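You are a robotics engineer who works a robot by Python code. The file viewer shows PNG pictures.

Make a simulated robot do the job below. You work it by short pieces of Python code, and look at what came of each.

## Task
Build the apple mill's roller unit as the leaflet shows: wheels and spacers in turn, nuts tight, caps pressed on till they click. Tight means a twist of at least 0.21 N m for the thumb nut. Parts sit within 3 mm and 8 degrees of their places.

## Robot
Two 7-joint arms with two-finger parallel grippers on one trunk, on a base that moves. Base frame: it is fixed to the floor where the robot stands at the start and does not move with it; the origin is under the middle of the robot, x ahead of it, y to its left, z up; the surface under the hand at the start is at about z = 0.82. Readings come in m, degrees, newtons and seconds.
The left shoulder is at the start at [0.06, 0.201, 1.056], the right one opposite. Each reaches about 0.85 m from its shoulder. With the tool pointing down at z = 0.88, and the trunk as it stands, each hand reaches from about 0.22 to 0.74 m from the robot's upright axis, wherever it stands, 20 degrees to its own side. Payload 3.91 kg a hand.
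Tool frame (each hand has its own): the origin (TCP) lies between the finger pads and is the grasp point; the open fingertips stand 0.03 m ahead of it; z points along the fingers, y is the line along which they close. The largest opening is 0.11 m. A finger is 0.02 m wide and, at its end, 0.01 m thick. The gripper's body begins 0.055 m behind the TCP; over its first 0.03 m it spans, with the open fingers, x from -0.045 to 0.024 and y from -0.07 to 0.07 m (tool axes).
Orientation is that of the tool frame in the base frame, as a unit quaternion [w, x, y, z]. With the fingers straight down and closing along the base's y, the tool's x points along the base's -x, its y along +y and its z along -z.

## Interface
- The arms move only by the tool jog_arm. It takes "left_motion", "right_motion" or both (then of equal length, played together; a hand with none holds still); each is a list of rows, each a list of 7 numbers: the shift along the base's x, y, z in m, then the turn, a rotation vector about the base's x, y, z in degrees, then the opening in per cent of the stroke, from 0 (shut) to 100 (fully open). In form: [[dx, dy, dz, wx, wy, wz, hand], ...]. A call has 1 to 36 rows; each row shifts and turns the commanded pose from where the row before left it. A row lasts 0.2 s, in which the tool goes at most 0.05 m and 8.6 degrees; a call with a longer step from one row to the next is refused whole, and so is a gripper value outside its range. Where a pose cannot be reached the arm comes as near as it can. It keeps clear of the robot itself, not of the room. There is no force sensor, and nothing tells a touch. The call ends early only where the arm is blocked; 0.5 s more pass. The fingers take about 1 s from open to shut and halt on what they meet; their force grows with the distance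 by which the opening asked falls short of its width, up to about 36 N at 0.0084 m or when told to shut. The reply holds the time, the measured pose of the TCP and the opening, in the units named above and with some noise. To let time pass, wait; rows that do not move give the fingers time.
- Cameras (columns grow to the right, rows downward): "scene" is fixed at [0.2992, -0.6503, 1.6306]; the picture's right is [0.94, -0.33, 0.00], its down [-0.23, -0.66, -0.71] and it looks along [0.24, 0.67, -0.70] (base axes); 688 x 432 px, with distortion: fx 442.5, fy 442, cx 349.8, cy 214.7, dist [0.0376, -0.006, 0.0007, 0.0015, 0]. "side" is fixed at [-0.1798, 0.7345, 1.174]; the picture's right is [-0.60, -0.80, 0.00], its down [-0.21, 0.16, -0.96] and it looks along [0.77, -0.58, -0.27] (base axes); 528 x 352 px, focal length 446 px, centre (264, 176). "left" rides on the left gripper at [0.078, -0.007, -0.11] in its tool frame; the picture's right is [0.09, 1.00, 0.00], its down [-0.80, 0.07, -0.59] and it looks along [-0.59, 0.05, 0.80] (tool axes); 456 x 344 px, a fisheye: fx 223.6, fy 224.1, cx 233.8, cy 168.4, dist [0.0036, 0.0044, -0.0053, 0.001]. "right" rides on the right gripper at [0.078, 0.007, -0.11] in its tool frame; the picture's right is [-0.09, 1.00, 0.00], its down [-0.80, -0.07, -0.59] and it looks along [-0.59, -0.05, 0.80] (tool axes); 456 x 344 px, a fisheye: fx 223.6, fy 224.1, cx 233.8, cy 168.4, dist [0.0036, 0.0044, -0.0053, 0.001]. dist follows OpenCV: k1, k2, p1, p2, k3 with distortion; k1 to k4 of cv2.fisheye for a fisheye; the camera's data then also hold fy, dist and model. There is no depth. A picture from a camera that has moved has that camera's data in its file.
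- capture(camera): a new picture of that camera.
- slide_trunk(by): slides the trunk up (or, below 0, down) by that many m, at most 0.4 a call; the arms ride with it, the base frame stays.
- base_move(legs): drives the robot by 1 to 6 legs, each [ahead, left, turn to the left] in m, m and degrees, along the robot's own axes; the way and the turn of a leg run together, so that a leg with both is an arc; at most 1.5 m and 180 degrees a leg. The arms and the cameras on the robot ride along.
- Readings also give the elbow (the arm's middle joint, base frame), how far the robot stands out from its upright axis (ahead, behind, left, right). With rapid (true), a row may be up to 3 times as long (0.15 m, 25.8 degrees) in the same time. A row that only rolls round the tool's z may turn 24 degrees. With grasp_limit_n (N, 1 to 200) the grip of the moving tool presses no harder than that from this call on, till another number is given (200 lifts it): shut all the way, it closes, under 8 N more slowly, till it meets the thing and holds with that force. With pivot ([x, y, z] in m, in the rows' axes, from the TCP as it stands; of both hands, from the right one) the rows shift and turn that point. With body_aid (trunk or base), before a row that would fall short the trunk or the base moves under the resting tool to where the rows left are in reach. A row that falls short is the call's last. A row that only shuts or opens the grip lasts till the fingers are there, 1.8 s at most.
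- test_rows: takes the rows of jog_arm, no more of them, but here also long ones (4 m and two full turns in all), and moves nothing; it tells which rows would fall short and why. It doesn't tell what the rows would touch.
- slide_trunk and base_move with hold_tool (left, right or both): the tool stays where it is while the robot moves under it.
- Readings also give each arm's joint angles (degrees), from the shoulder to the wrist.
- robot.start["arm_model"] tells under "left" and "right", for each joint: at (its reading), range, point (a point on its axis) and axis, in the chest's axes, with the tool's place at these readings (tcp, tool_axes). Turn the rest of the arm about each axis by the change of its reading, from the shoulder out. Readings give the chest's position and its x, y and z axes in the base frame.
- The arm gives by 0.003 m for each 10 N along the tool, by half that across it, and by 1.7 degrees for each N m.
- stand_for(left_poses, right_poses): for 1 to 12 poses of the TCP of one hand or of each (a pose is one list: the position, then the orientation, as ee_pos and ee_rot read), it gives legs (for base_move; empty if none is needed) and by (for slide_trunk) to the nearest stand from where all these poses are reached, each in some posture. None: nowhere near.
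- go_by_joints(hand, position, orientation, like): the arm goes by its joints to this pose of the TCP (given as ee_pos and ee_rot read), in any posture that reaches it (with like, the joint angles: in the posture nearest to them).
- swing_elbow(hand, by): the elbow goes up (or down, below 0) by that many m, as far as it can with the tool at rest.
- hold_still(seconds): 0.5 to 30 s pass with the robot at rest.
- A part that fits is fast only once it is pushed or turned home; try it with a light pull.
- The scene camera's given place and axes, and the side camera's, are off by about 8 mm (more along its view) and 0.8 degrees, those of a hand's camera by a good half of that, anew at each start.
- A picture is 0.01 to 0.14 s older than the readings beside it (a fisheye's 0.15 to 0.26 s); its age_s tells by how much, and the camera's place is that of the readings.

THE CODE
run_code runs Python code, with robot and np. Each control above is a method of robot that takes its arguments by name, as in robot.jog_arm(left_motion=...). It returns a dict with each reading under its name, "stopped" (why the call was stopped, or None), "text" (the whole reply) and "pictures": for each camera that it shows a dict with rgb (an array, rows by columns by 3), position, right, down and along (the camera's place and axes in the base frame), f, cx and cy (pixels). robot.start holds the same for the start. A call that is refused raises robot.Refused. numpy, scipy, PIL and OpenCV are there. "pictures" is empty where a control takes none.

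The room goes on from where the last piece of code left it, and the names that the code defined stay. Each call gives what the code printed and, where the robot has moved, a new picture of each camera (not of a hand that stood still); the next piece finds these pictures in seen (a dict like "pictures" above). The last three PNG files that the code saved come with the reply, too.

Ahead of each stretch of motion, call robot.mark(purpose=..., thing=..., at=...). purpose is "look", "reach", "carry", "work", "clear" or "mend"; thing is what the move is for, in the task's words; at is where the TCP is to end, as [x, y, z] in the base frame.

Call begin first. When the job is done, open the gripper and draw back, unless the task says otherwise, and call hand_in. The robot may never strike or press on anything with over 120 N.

Request:
begin()

```text
The code runs in /workdir/runs/start0.
clock: 0.0
left_ee_pos: [0.2531, 0.3674, 1.1728]
left_ee_rot: [0.0, 0.001, 1.0, 0.0]
left_width: 0.1099
left_joint angles: [27.1, -19.7, 9.1, 101.9, -15.9, 91.0, -19.5]
left_elbow: [-0.0429, 0.2608, 1.3716]
right_ee_pos: [0.3078, 0.0112, 1.1792]
right_ee_rot: [0.0, 0.0, 1.0, 0.0]
right_width: 0.1101
right_joint angles: [-58.6, 17.1, -9.0, 89.4, -10.2, 89.1, 51.2]
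right_elbow: [0.1115, -0.2335, 1.3891]
trunk travel left (down, up): [-0.5, 0.09]
robot x, y, heading: [0.0033, -0.0029, 0.0]
stands out: [0.361, 0.287, 0.437, 0.302]
chest position: [0.0014, 0.0005, 1.0558]
chest axes: [[1.0, 0.0, -0.0007], [0.0, 1.0, -0.0007], [0.0007, 0.0007, 1.0]]
at 0 s; pictures: scene, right, left, side
```

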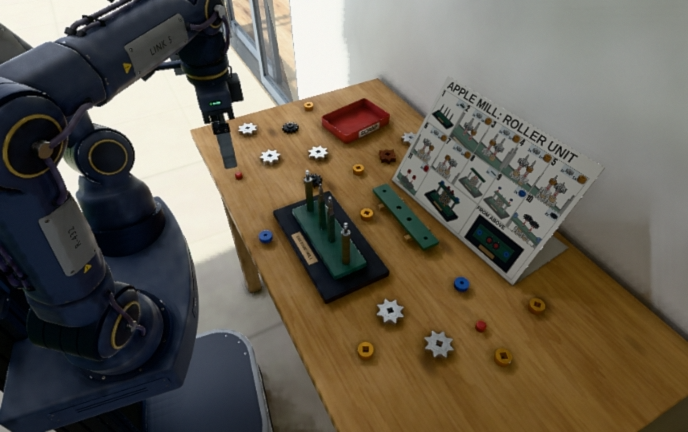

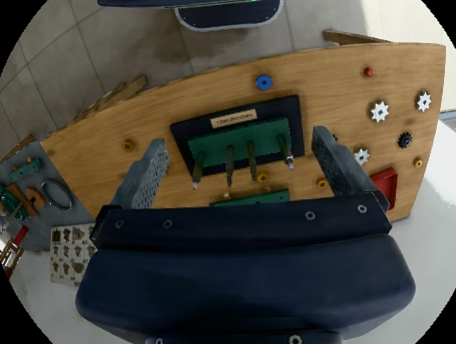

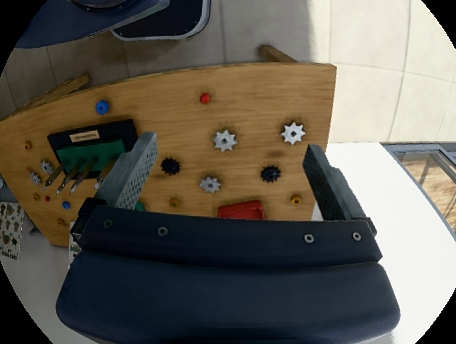

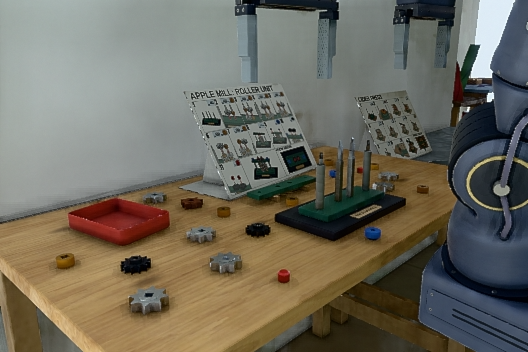

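```python
from PIL import Image
import cv2
P=robot.start['pictures']
for k,v in P.items():
    print(k,{a:(b if a!='rgb' else b.shape) for a,b in v.items()})
def crop(img,box,s,name):
    im=Image.fromarray(img).crop(box); im=im.resize((im.width*s,im.height*s),Image.LANCZOS); im.save(name); return im
crop(P['scene']['rgb'],(380,65,620,295),5,'a.png')
crop(P['side']['rgb'],(170,75,340,210),7,'b.png')
crop(P['scene']['rgb'],(200,80,560,380),4,'c.png')
print(robot.start.keys()); print(robot.start['arm_model'])
```

```text
scene {'position': array([ 0.2992, -0.6503,  1.6306]), 'right': array([ 0.9425, -0.3343,  0.    ]), 'down': array([-0.235 , -0.6626, -0.7112]), 'along': array([ 0.2378,  0.6703, -0.703 ]), 'f': 442.5, 'cx': 349.8, 'cy': 214.7, 'fy': 442.0, 'dist': array([ 0.0376, -0.006 ,  0.0007,  0.0015,  0.    ]), 'model': 'radial', 'age_s': 0.045, 'rgb': (432, 688, 3)}
right {'position': array([0.2309, 0.0192, 1.2876]), 'right': array([ 0.0887,  0.996 , -0.0013]), 'down': array([ 0.8014, -0.0706,  0.5938]), 'along': array([ 0.5914, -0.0538, -0.8046]), 'f': 223.6, 'cx': 233.8, 'cy': 168.4, 'fy': 224.1, 'dist': array([ 0.0036,  0.0044, -0.0053,  0.001 ]), 'model': 'fisheye', 'age_s': 0.194, 'rgb': (344, 456, 3)}
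left {'position': array([0.1759, 0.3593, 1.2821]), 'right': array([-8.600e-02,  9.963e-01, -1.000e-04]), 'down': array([0.8015, 0.0692, 0.5941]), 'along': array([ 0.5918,  0.051 , -0.8044]), 'f': 223.6, 'cx': 233.8, 'cy': 168.4, 'fy': 224.1, 'dist': array([ 0.0036,  0.0044, -0.0053,  0.001 ]), 'model': 'fisheye', 'age_s': 0.214, 'rgb': (344, 456, 3)}
side {'position': array([-0.1798,  0.7345,  1.174 ]), 'right': array([-0.6018, -0.7986,  0.    ]), 'down': array([-0.2149,  0.162 , -0.9631]), 'along': array([ 0.7692, -0.5796, -0.2691]), 'f': 446.0, 'cx': 264.0, 'cy': 176.0, 'age_s': 0.032, 'rgb': (352, 528, 3)}
dict_keys(['stopped', 'text', 'clock', 'left_ee_pos', 'left_ee_rot', 'left_width', 'left_joint angles', 'left_elbow', 'right_ee_pos', 'right_ee_rot', 'right_width', 'right_joint angles', 'right_elbow', 'trunk travel left (down, up)', 'robot x, y, heading', 'stands out', 'chest position', 'chest axes', 'pictures', 'arm_model'])
{'left': {'at': [27.06, -19.72, 9.11, 101.93, -15.94, 91.03, -19.51], 'range': [[-129.0, 129.0], [-84.0, 118.0], [-147.0, 147.0], [2.0, 152.0], [-164.0, 164.0], [-115.0, 115.0], [-172.0, 172.0]], 'point': [[0.0594, 0.1456, -0.1508], [0.0593, 0.2007, 0.0004], [0.0287, 0.2188, 0.0954], [-0.0425, 0.2609, 0.317], [0.0516, 0.2942, 0.3189], [0.2515, 0.3651, 0.3229], [0.2515, 0.3651, 0.2529]], 'axis': [[-0.0007, 0.3423, 0.9396], [-0.4548, 0.8367, -0.3051], [0.3011, -0.178, -0.9368], [-0.3164, 0.9081, -0.2742], [-0.9424, -0.334, -0.0188], [-0.334, 0.9426, 0.0004], [-0.0006, -0.0007, 1.0]], 'slides': [False, False, False, False, False, False, False], 'tcp': [0.2516, 0.3652, 0.1179], 'tool_axes': [[-1.0, 0.0, -0.0006], [0.0, 1.0, 0.0007], [0.0006, 0.0007, -1.0]]}, 'right': {'at': [-58.59, 17.11, -8.98, 89.43, -10.19, 89.15, 51.17], 'range': [[-129.0, 129.0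], [-84.0, 118.0], [-147.0, 147.0], [2.0, 152.0], [-164.0, 164.0], [-115.0, 115.0], [-172.0, 172.0]], 'point': [[0.0594, -0.1468, -0.151], [0.0593, -0.2021, 0.0001], [0.0747, -0.2115, 0.0999], [0.1109, -0.2334, 0.3327], [0.1734, -0.1556, 0.3313], [0.3064, 0.0097, 0.3284], [0.3064, 0.0098, 0.2584]], 'axis': [[0.0007, 0.3435, -0.9392], [-0.8536, 0.4894, 0.1784], [0.1527, -0.0925, 0.984], [-0.7654, 0.6188, 0.1769], [0.6267, 0.7791, -0.0139], [-0.7792, 0.6267, 0.0], [0.0006, 0.0008, -1.0]], 'slides': [False, False, False, False, False, False, False], 'tcp': [0.3065, 0.0099, 0.1234], 'tool_axes': [[-1.0, -0.0003, -0.0006], [-0.0003, 1.0, 0.0008], [0.0006, 0.0008, -1.0]]}}
at 0 s; pictures: a.png, b.png, c.png
```

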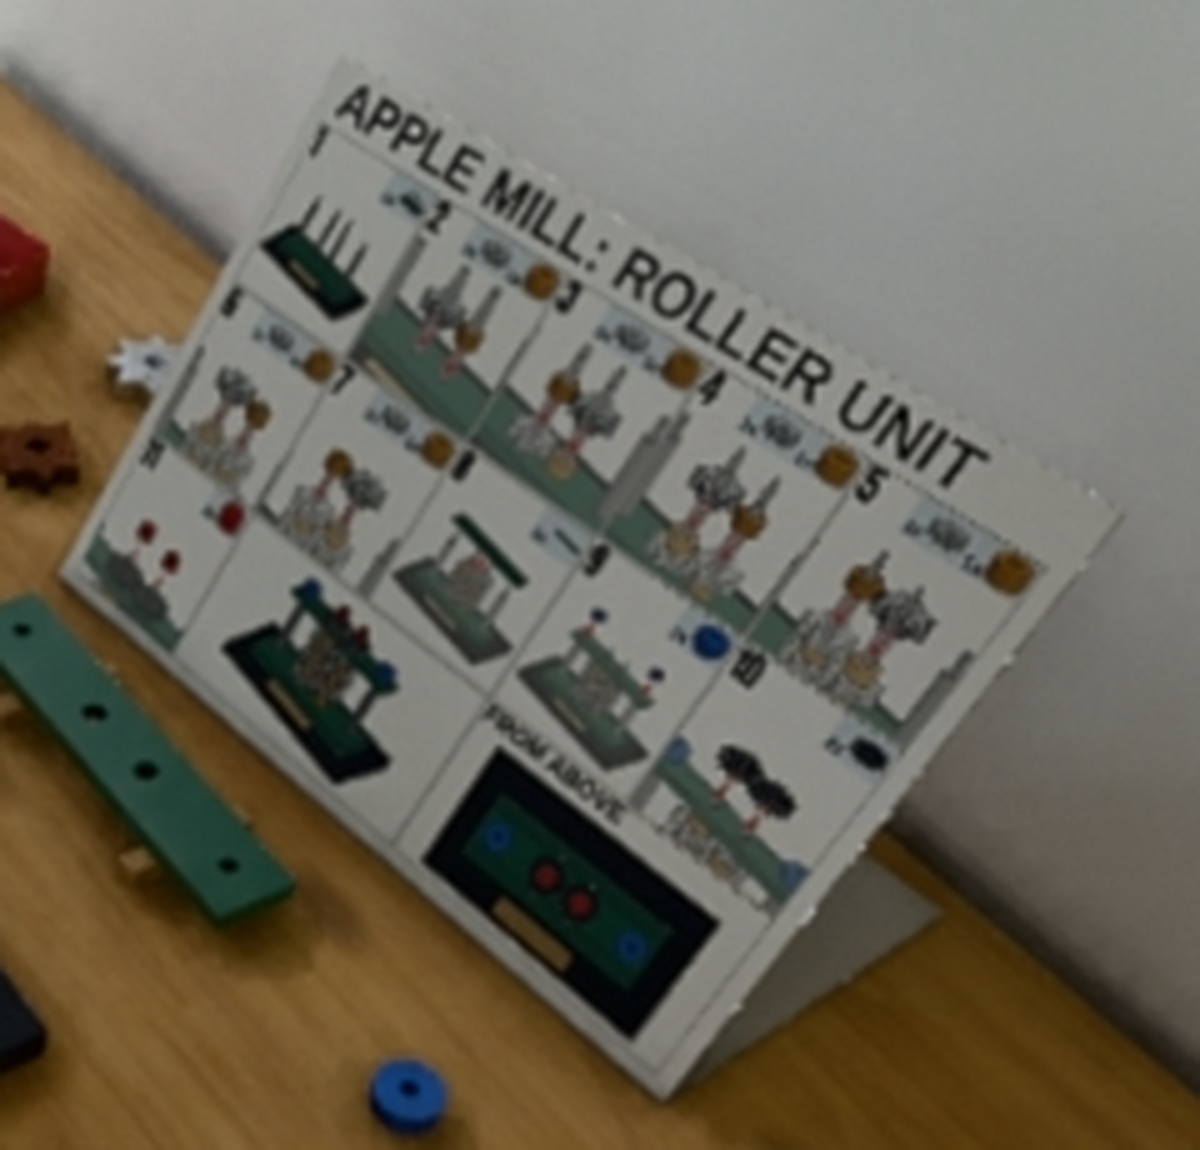

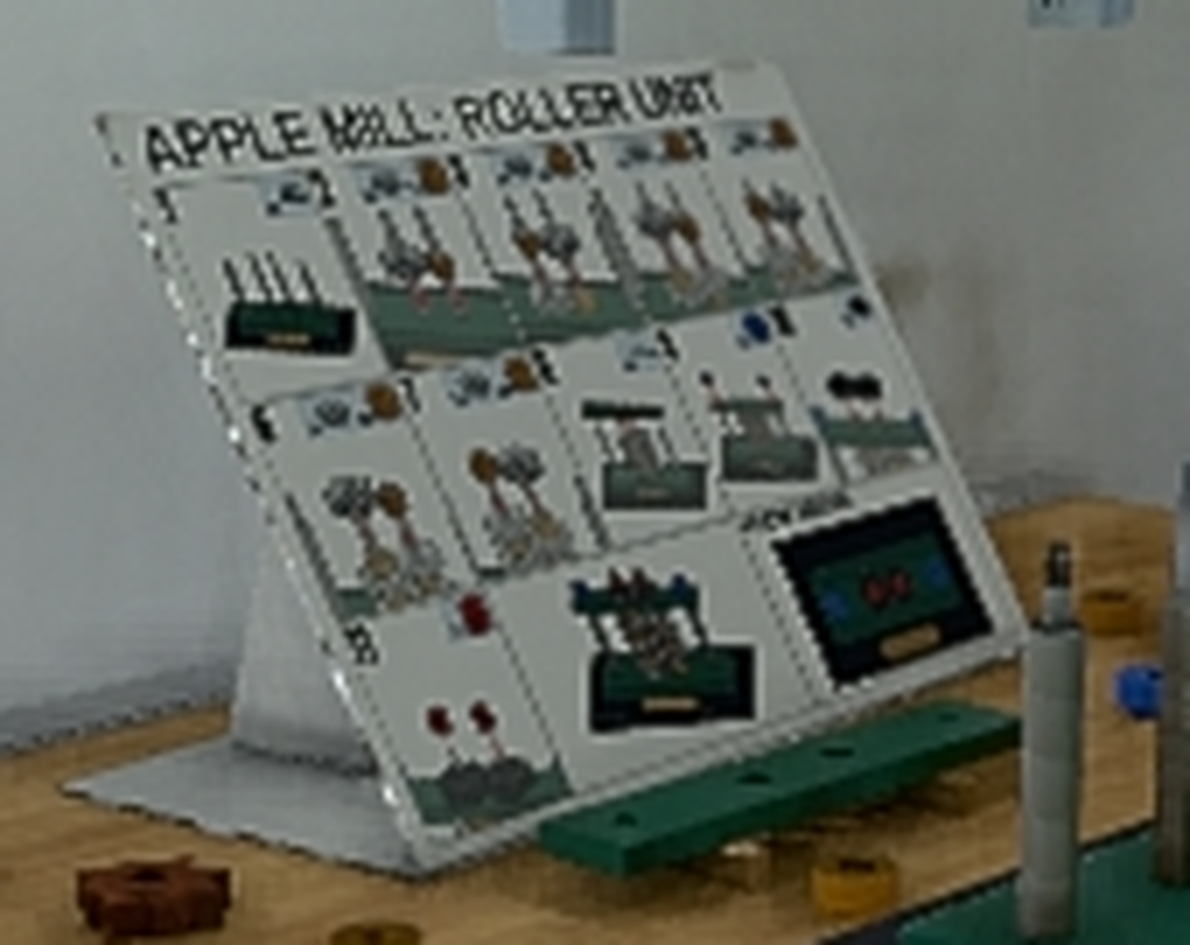

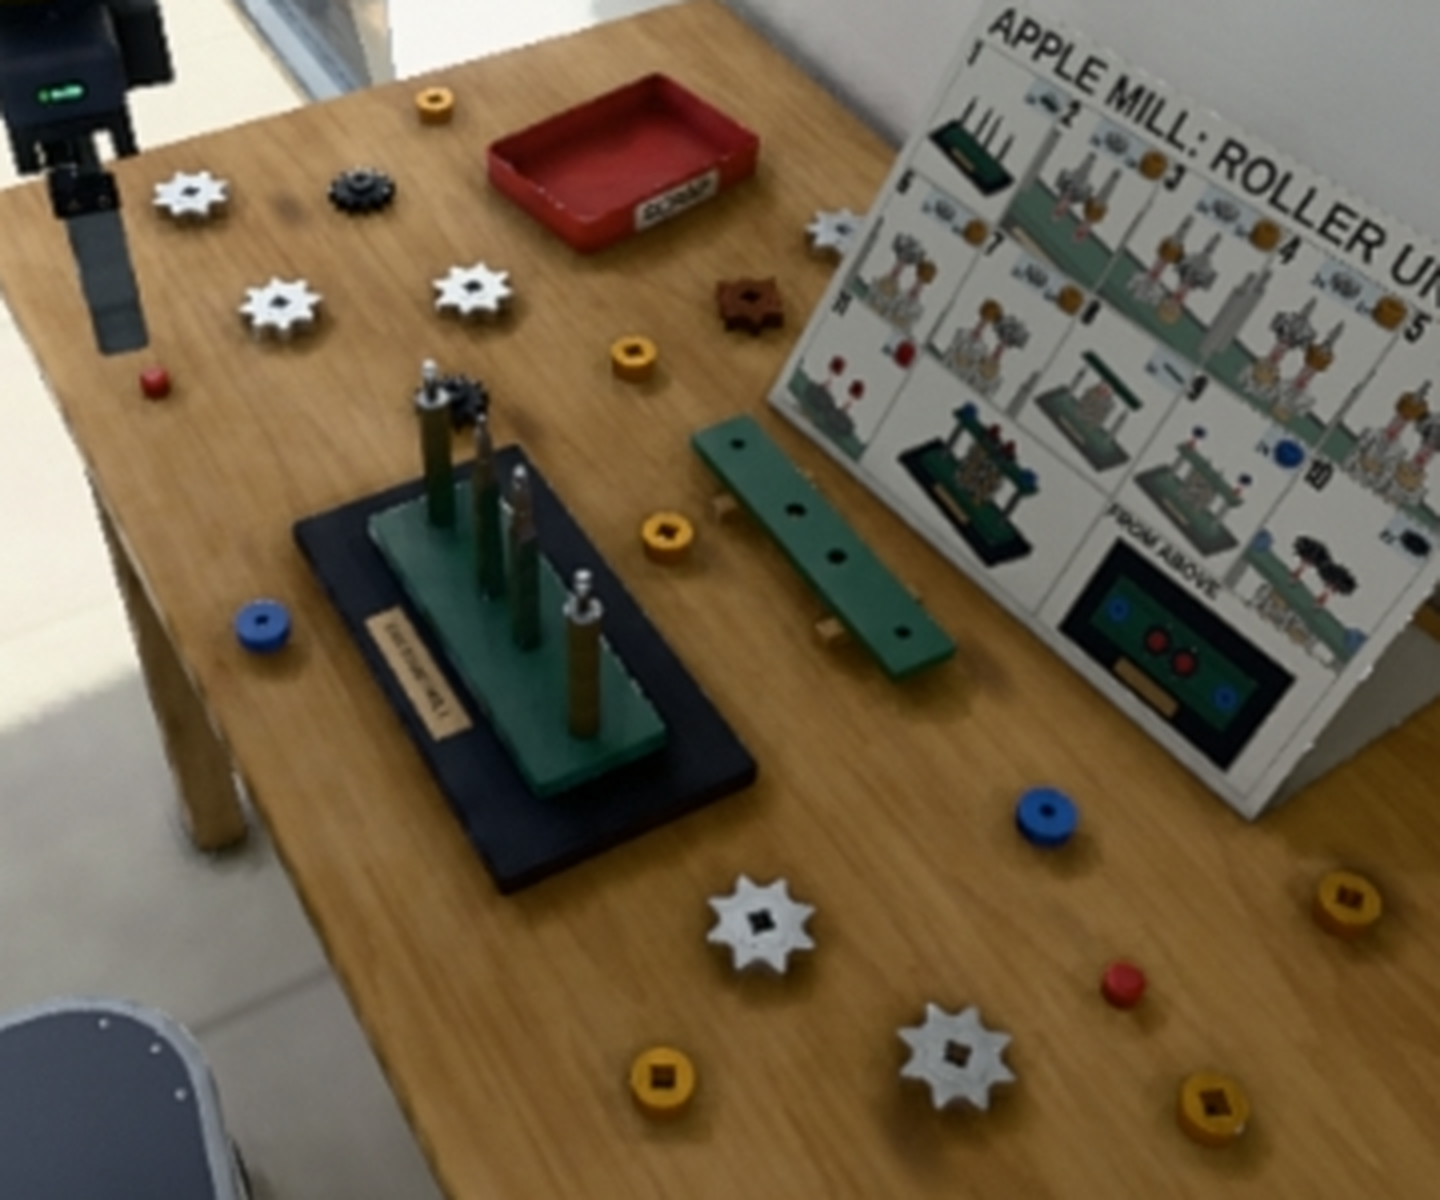

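```python
def cap(cam):
    r=robot.capture(camera=cam); return r['pictures'][cam]
def avg(cam,n=8):
    ps=[cap(cam) for _ in range(n)]
    p=dict(ps[-1]); p['f32']=np.mean([q['rgb'].astype(np.float32) for q in ps],0); p['rgb']=np.clip(p['f32']+.5,0,255).astype(np.uint8)
    p['position']=np.mean([q['position'] for q in ps],0)
    for k in ('right','down','along'): p[k]=np.mean([q[k] for q in ps],0)
    return p
S0=avg('scene',12); D0=avg('side',12); L0=avg('left',8); R0=avg('right',8)
src=np.float32([[448,77],[604,167.5],[513,284.5],[392,180]])
dst=np.float32([[0,0],[1500,0],[1500,1050],[0,1050]])
H=cv2.getPerspectiveTransform(src,dst)
w=cv2.warpPerspective(S0['rgb'],H,(1500,1050),flags=cv2.INTER_LANCZOS4)
w=np.clip(w.astype(float)*1.6,0,255).astype(np.uint8)
Image.fromarray(w).save('a.png')
crop(D0['rgb'],(270,120,440,250),8,'b.png')
crop(R0['rgb'],(150,60,330,220),7,'c.png')
print(robot.capture(camera='side')['clock'])
```

```text
Traceback (most recent call last):
  File "code2", line 19, in <module>
    print(robot.capture(camera='side')['clock'])
          ~~~~~~~~~~~~~~~~~~~~~~~~~~~~^^^^^^^^^
KeyError: 'clock'
at 0 s; pictures: a.png, b.png, c.png
```

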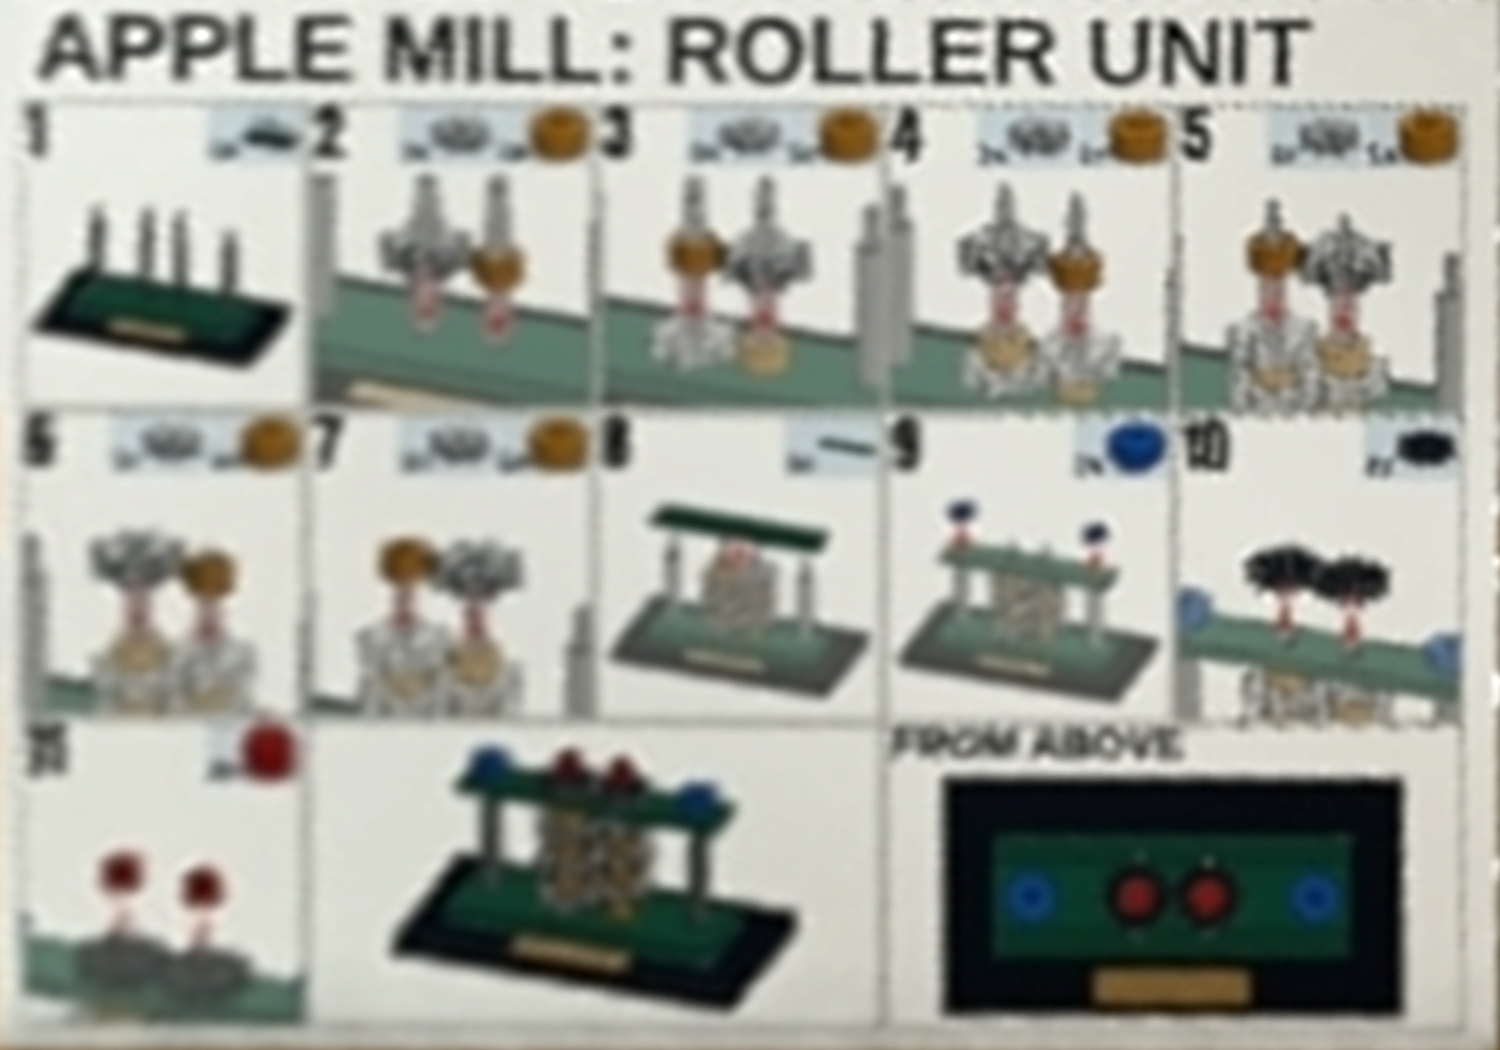

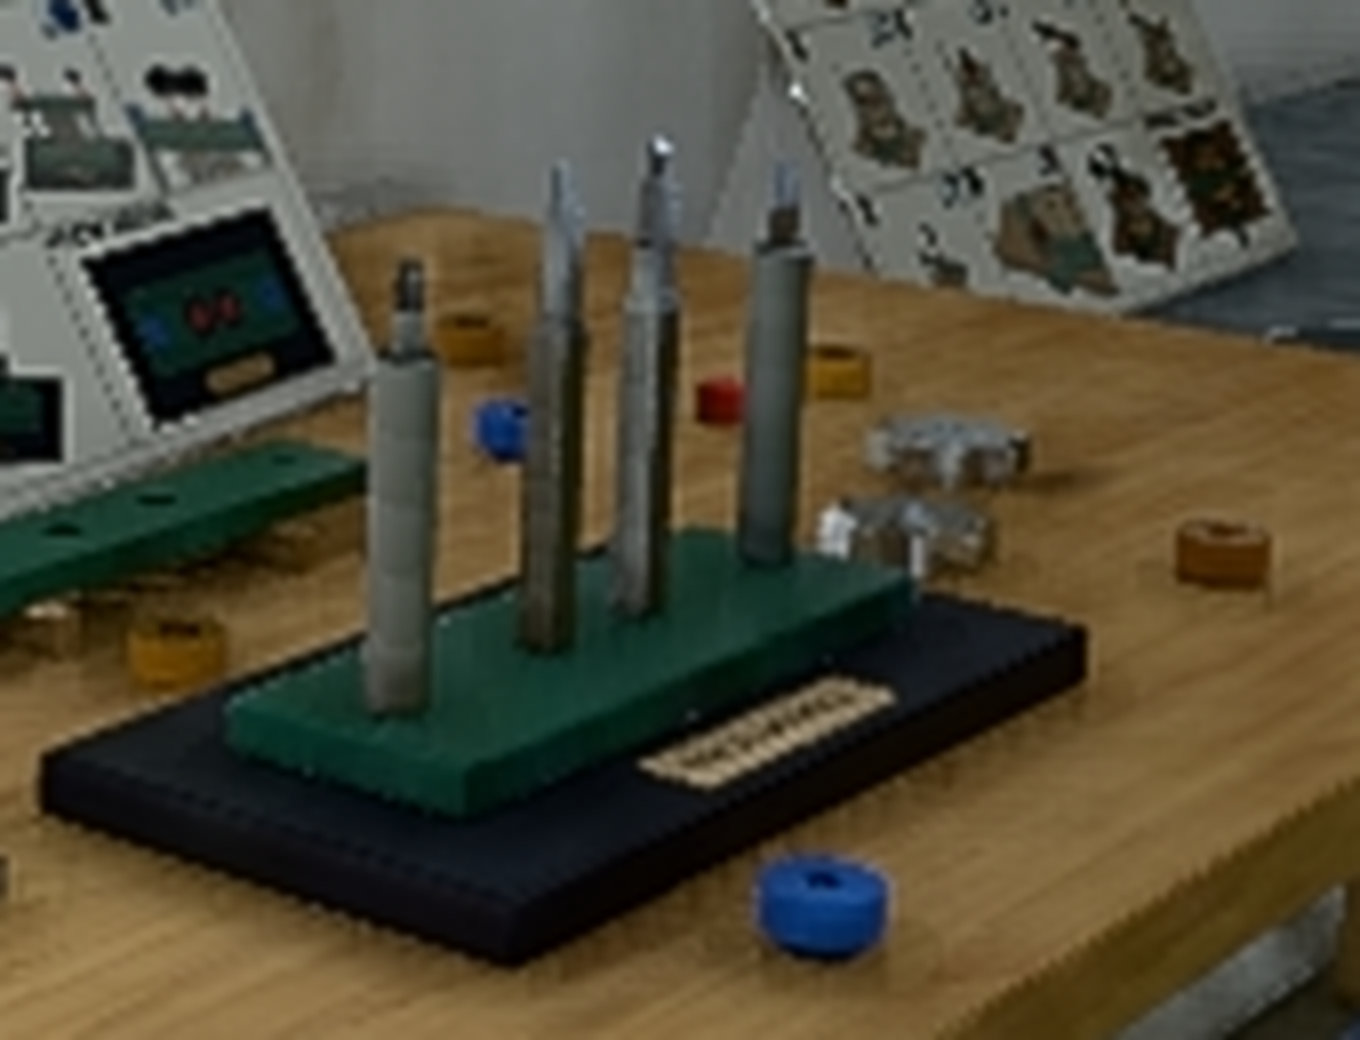

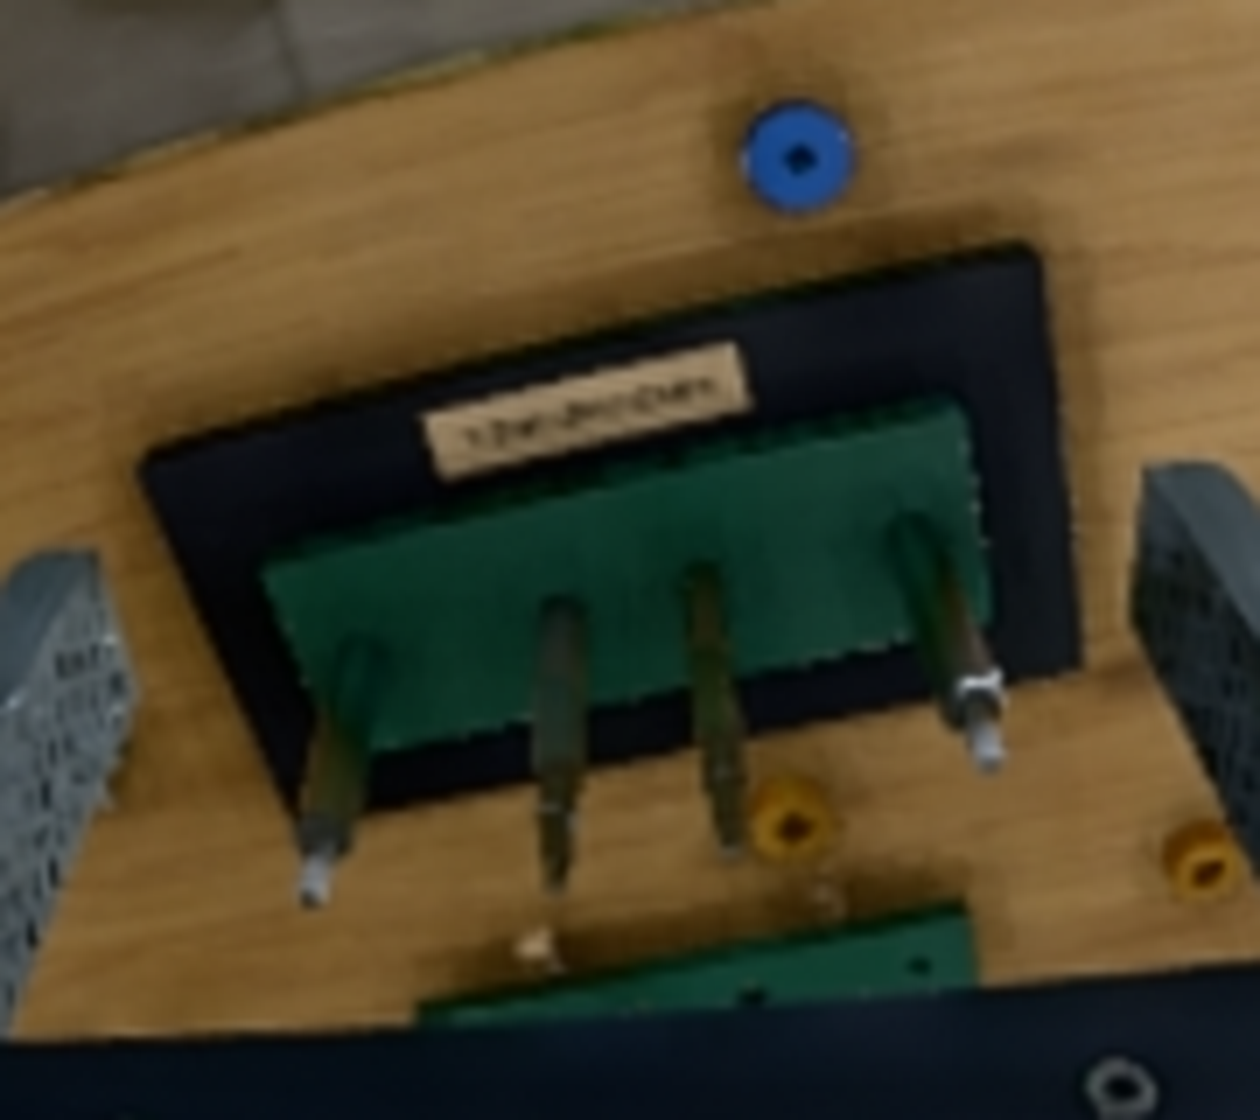

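```python
from scipy.spatial.transform import Rotation as Rot
from scipy.optimize import least_squares
np.set_printoptions(precision=4,suppress=True,linewidth=160)
def camR(p):
    R=np.array([p['right'],p['down'],p['along']],float)
    U,_,Vt=np.linalg.svd(R); return U@Vt
def proj(p,X):
    X=np.asarray(X,float); c=(X-p['position'])@camR(p).T
    m=p.get('model'); fx=p['f']; fy=p.get('fy',fx)
    if m=='fisheye':
        r=np.hypot(c[...,0],c[...,1])+1e-12; th=np.arctan2(r,c[...,2]); k=p['dist']
        td=th*(1+k[0]*th**2+k[1]*th**4+k[2]*th**6+k[3]*th**8)
        x=c[...,0]/r*td; y=c[...,1]/r*td
    else:
        x=c[...,0]/c[...,2]; y=c[...,1]/c[...,2]
        if m=='radial':
            k1,k2,p1,p2,k3=p['dist']; r2=x*x+y*y; g=1+k1*r2+k2*r2**2+k3*r2**3
            x,y=x*g+2*p1*x*y+p2*(r2+2*x*x), y*g+p1*(r2+2*y*y)+2*p2*x*y
    return np.stack([fx*x+p['cx'],fy*y+p['cy']],-1)
def ray(p,uv):
    uv=np.asarray(uv,float); m=p.get('model'); fx=p['f']; fy=p.get('fy',fx)
    x=(uv[...,0]-p['cx'])/fx; y=(uv[...,1]-p['cy'])/fy
    if m=='fisheye':
        td=np.hypot(x,y)+1e-12; th=td.copy(); k=p['dist']
        for _ in range(10): th=td/(1+k[0]*th**2+k[1]*th**4+k[2]*th**6+k[3]*th**8)
        d=np.stack([x/td*np.sin(th),y/td*np.sin(th),np.cos(th)],-1)
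    else:
        if m=='radial':
            k1,k2,p1,p2,k3=p['dist']; x0,y0=x,y
            for _ in range(10):
                r2=x*x+y*y; g=1+k1*r2+k2*r2**2+k3*r2**3
                x,y=(x0-2*p1*x*y-p2*(r2+2*x*x))/g,(y0-p1*(r2+2*y*y)-2*p2*x*y)/g
        d=np.stack([x,y,np.ones_like(x)],-1); d/=np.linalg.norm(d,axis=-1,keepdims=True)
    return d@camR(p)
def onz(p,uv,z):
    d=ray(p,uv); t=(z-p['position'][2])/d[...,2]; return p['position']+d*t[...,None] if np.ndim(t) else p['position']+d*t
def ortho(p,c,half,z,res=0.0002,interp=cv2.INTER_CUBIC,key='rgb'):
    # top view: up = +x, left = +y
    hx,hy=(half,half) if np.isscalar(half) else half
    xs=c[0]+hx-np.arange(int(round(2*hx/res))+1)*res; ys=c[1]+hy-np.arange(int(round(2*hy/res))+1)*res
    X,Y=np.meshgrid(xs,ys,indexing='ij')
    uv=proj(p,np.stack([X,Y,np.full_like(X,z)],-1)).astype(np.float32)
    return cv2.remap(p[key],uv[...,0],uv[...,1],interp)
def gam(im,g=0.7): return np.clip(255*(np.clip(im,0,255)/255.)**g,0,255).astype(np.uint8)
def zoom(p,box,s,name=None,g=0.8,pts=None,grid=10):
    x0,y0,x1,y1=box
    im=cv2.resize(gam(p['rgb'][y0:y1,x0:x1],g),None,fx=s,fy=s,interpolation=cv2.INTER_CUBIC)
    im=np.ascontiguousarray(im)
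    if grid:
        for x in range((x0//grid+1)*grid,x1,grid):
            X=int((x-x0+.5)*s); cv2.line(im,(X,0),(X,8),(255,255,0),1); cv2.putText(im,str(x),(X-12,20),0,0.4,(255,255,0),1)
        for y in range((y0//grid+1)*grid,y1,grid):
            Y=int((y-y0+.5)*s); cv2.line(im,(0,Y),(8,Y),(255,255,0),1); cv2.putText(im,str(y),(10,Y+4),0,0.4,(255,255,0),1)
    if pts is not None:
        for q in np.reshape(pts,(-1,2)):
            cv2.circle(im,(int(round((q[0]-x0+.5)*s-.5)),int(round((q[1]-y0+.5)*s-.5))),1,(255,0,255),-1)
    if name: Image.fromarray(im).save(name)
    return im
Image.fromarray(gam(ortho(S0,(0.55,0.05),(0.32,0.58),0.832,0.0008))).save('a.png')
Image.fromarray(gam(ortho(L0,(0.55,0.05),(0.32,0.58),0.832,0.0008))).save('b.png')
Image.fromarray(gam(ortho(R0,(0.55,0.05),(0.32,0.58),0.832,0.0008))).save('c.png')
print(robot.capture(camera='left').keys())
```

```text
dict_keys(['stopped', 'text', 'taken', 'pictures'])
at 0 s; pictures: a.png, b.png, c.png
```

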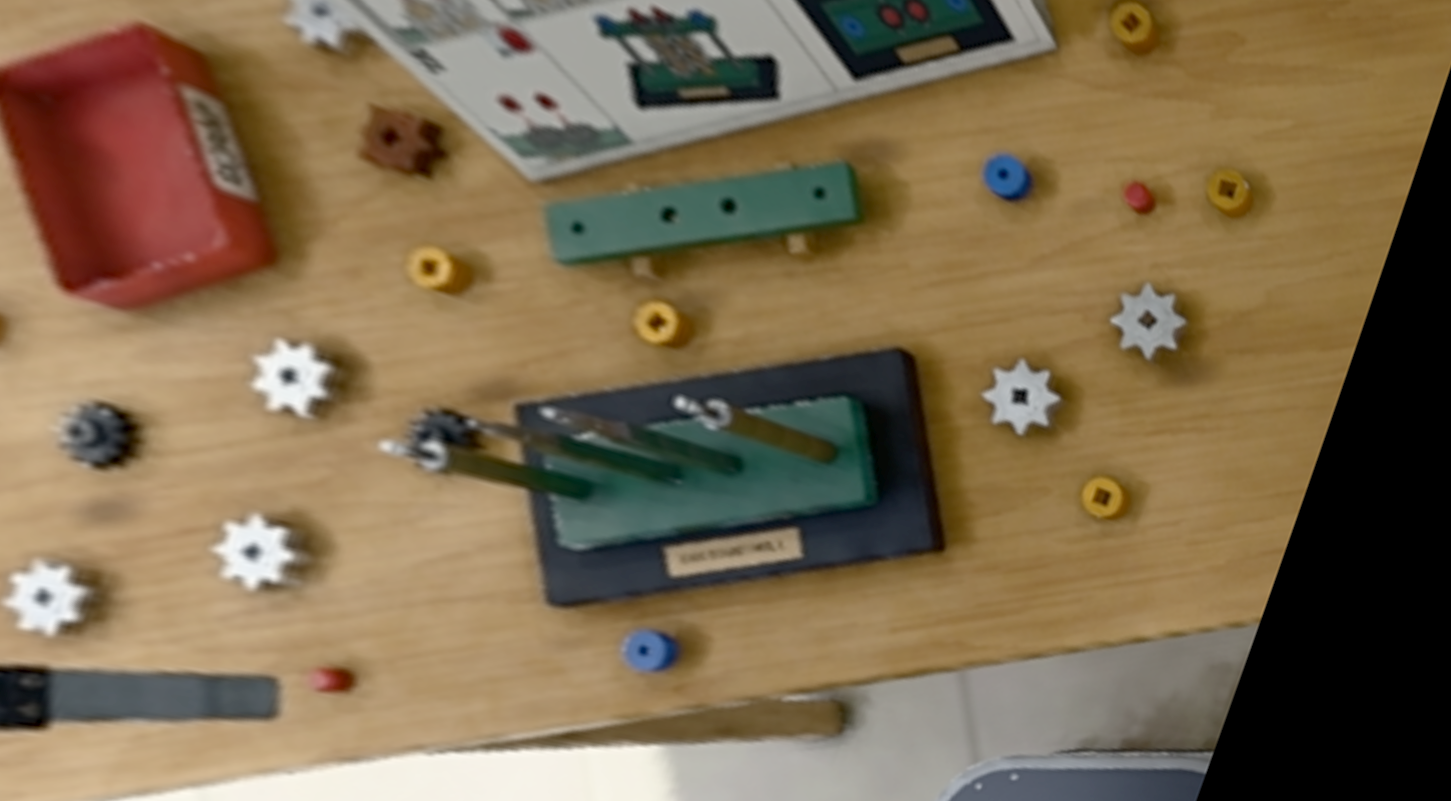

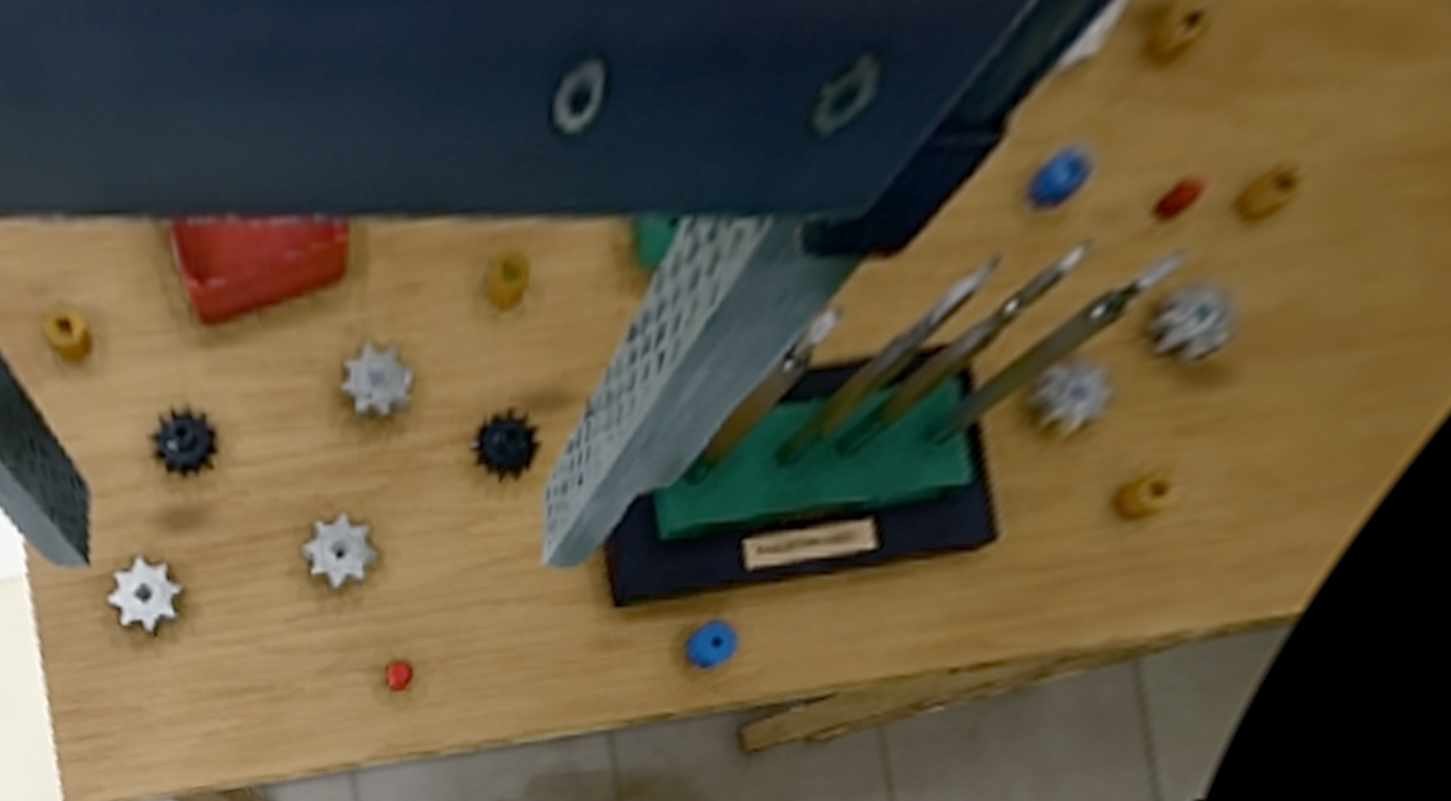

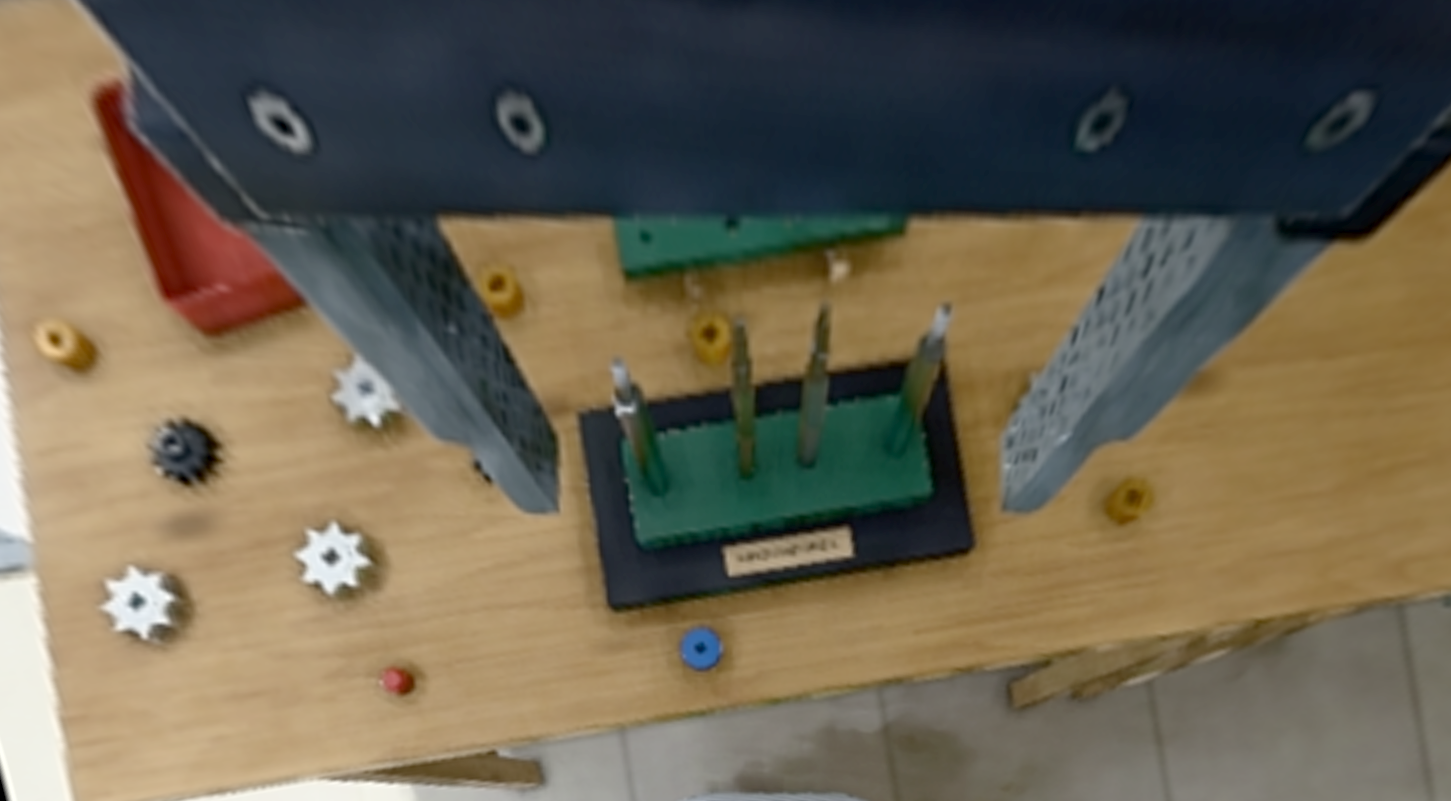

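```python
zoom(D0,(40,180,300,330),6,'a.png');zoom(D0,(265,125,440,255),9,'b.png');zoom(S0,(255,155,400,310),9,'c.png')
```

```text
at 0 s; pictures: a.png, b.png, c.png
```

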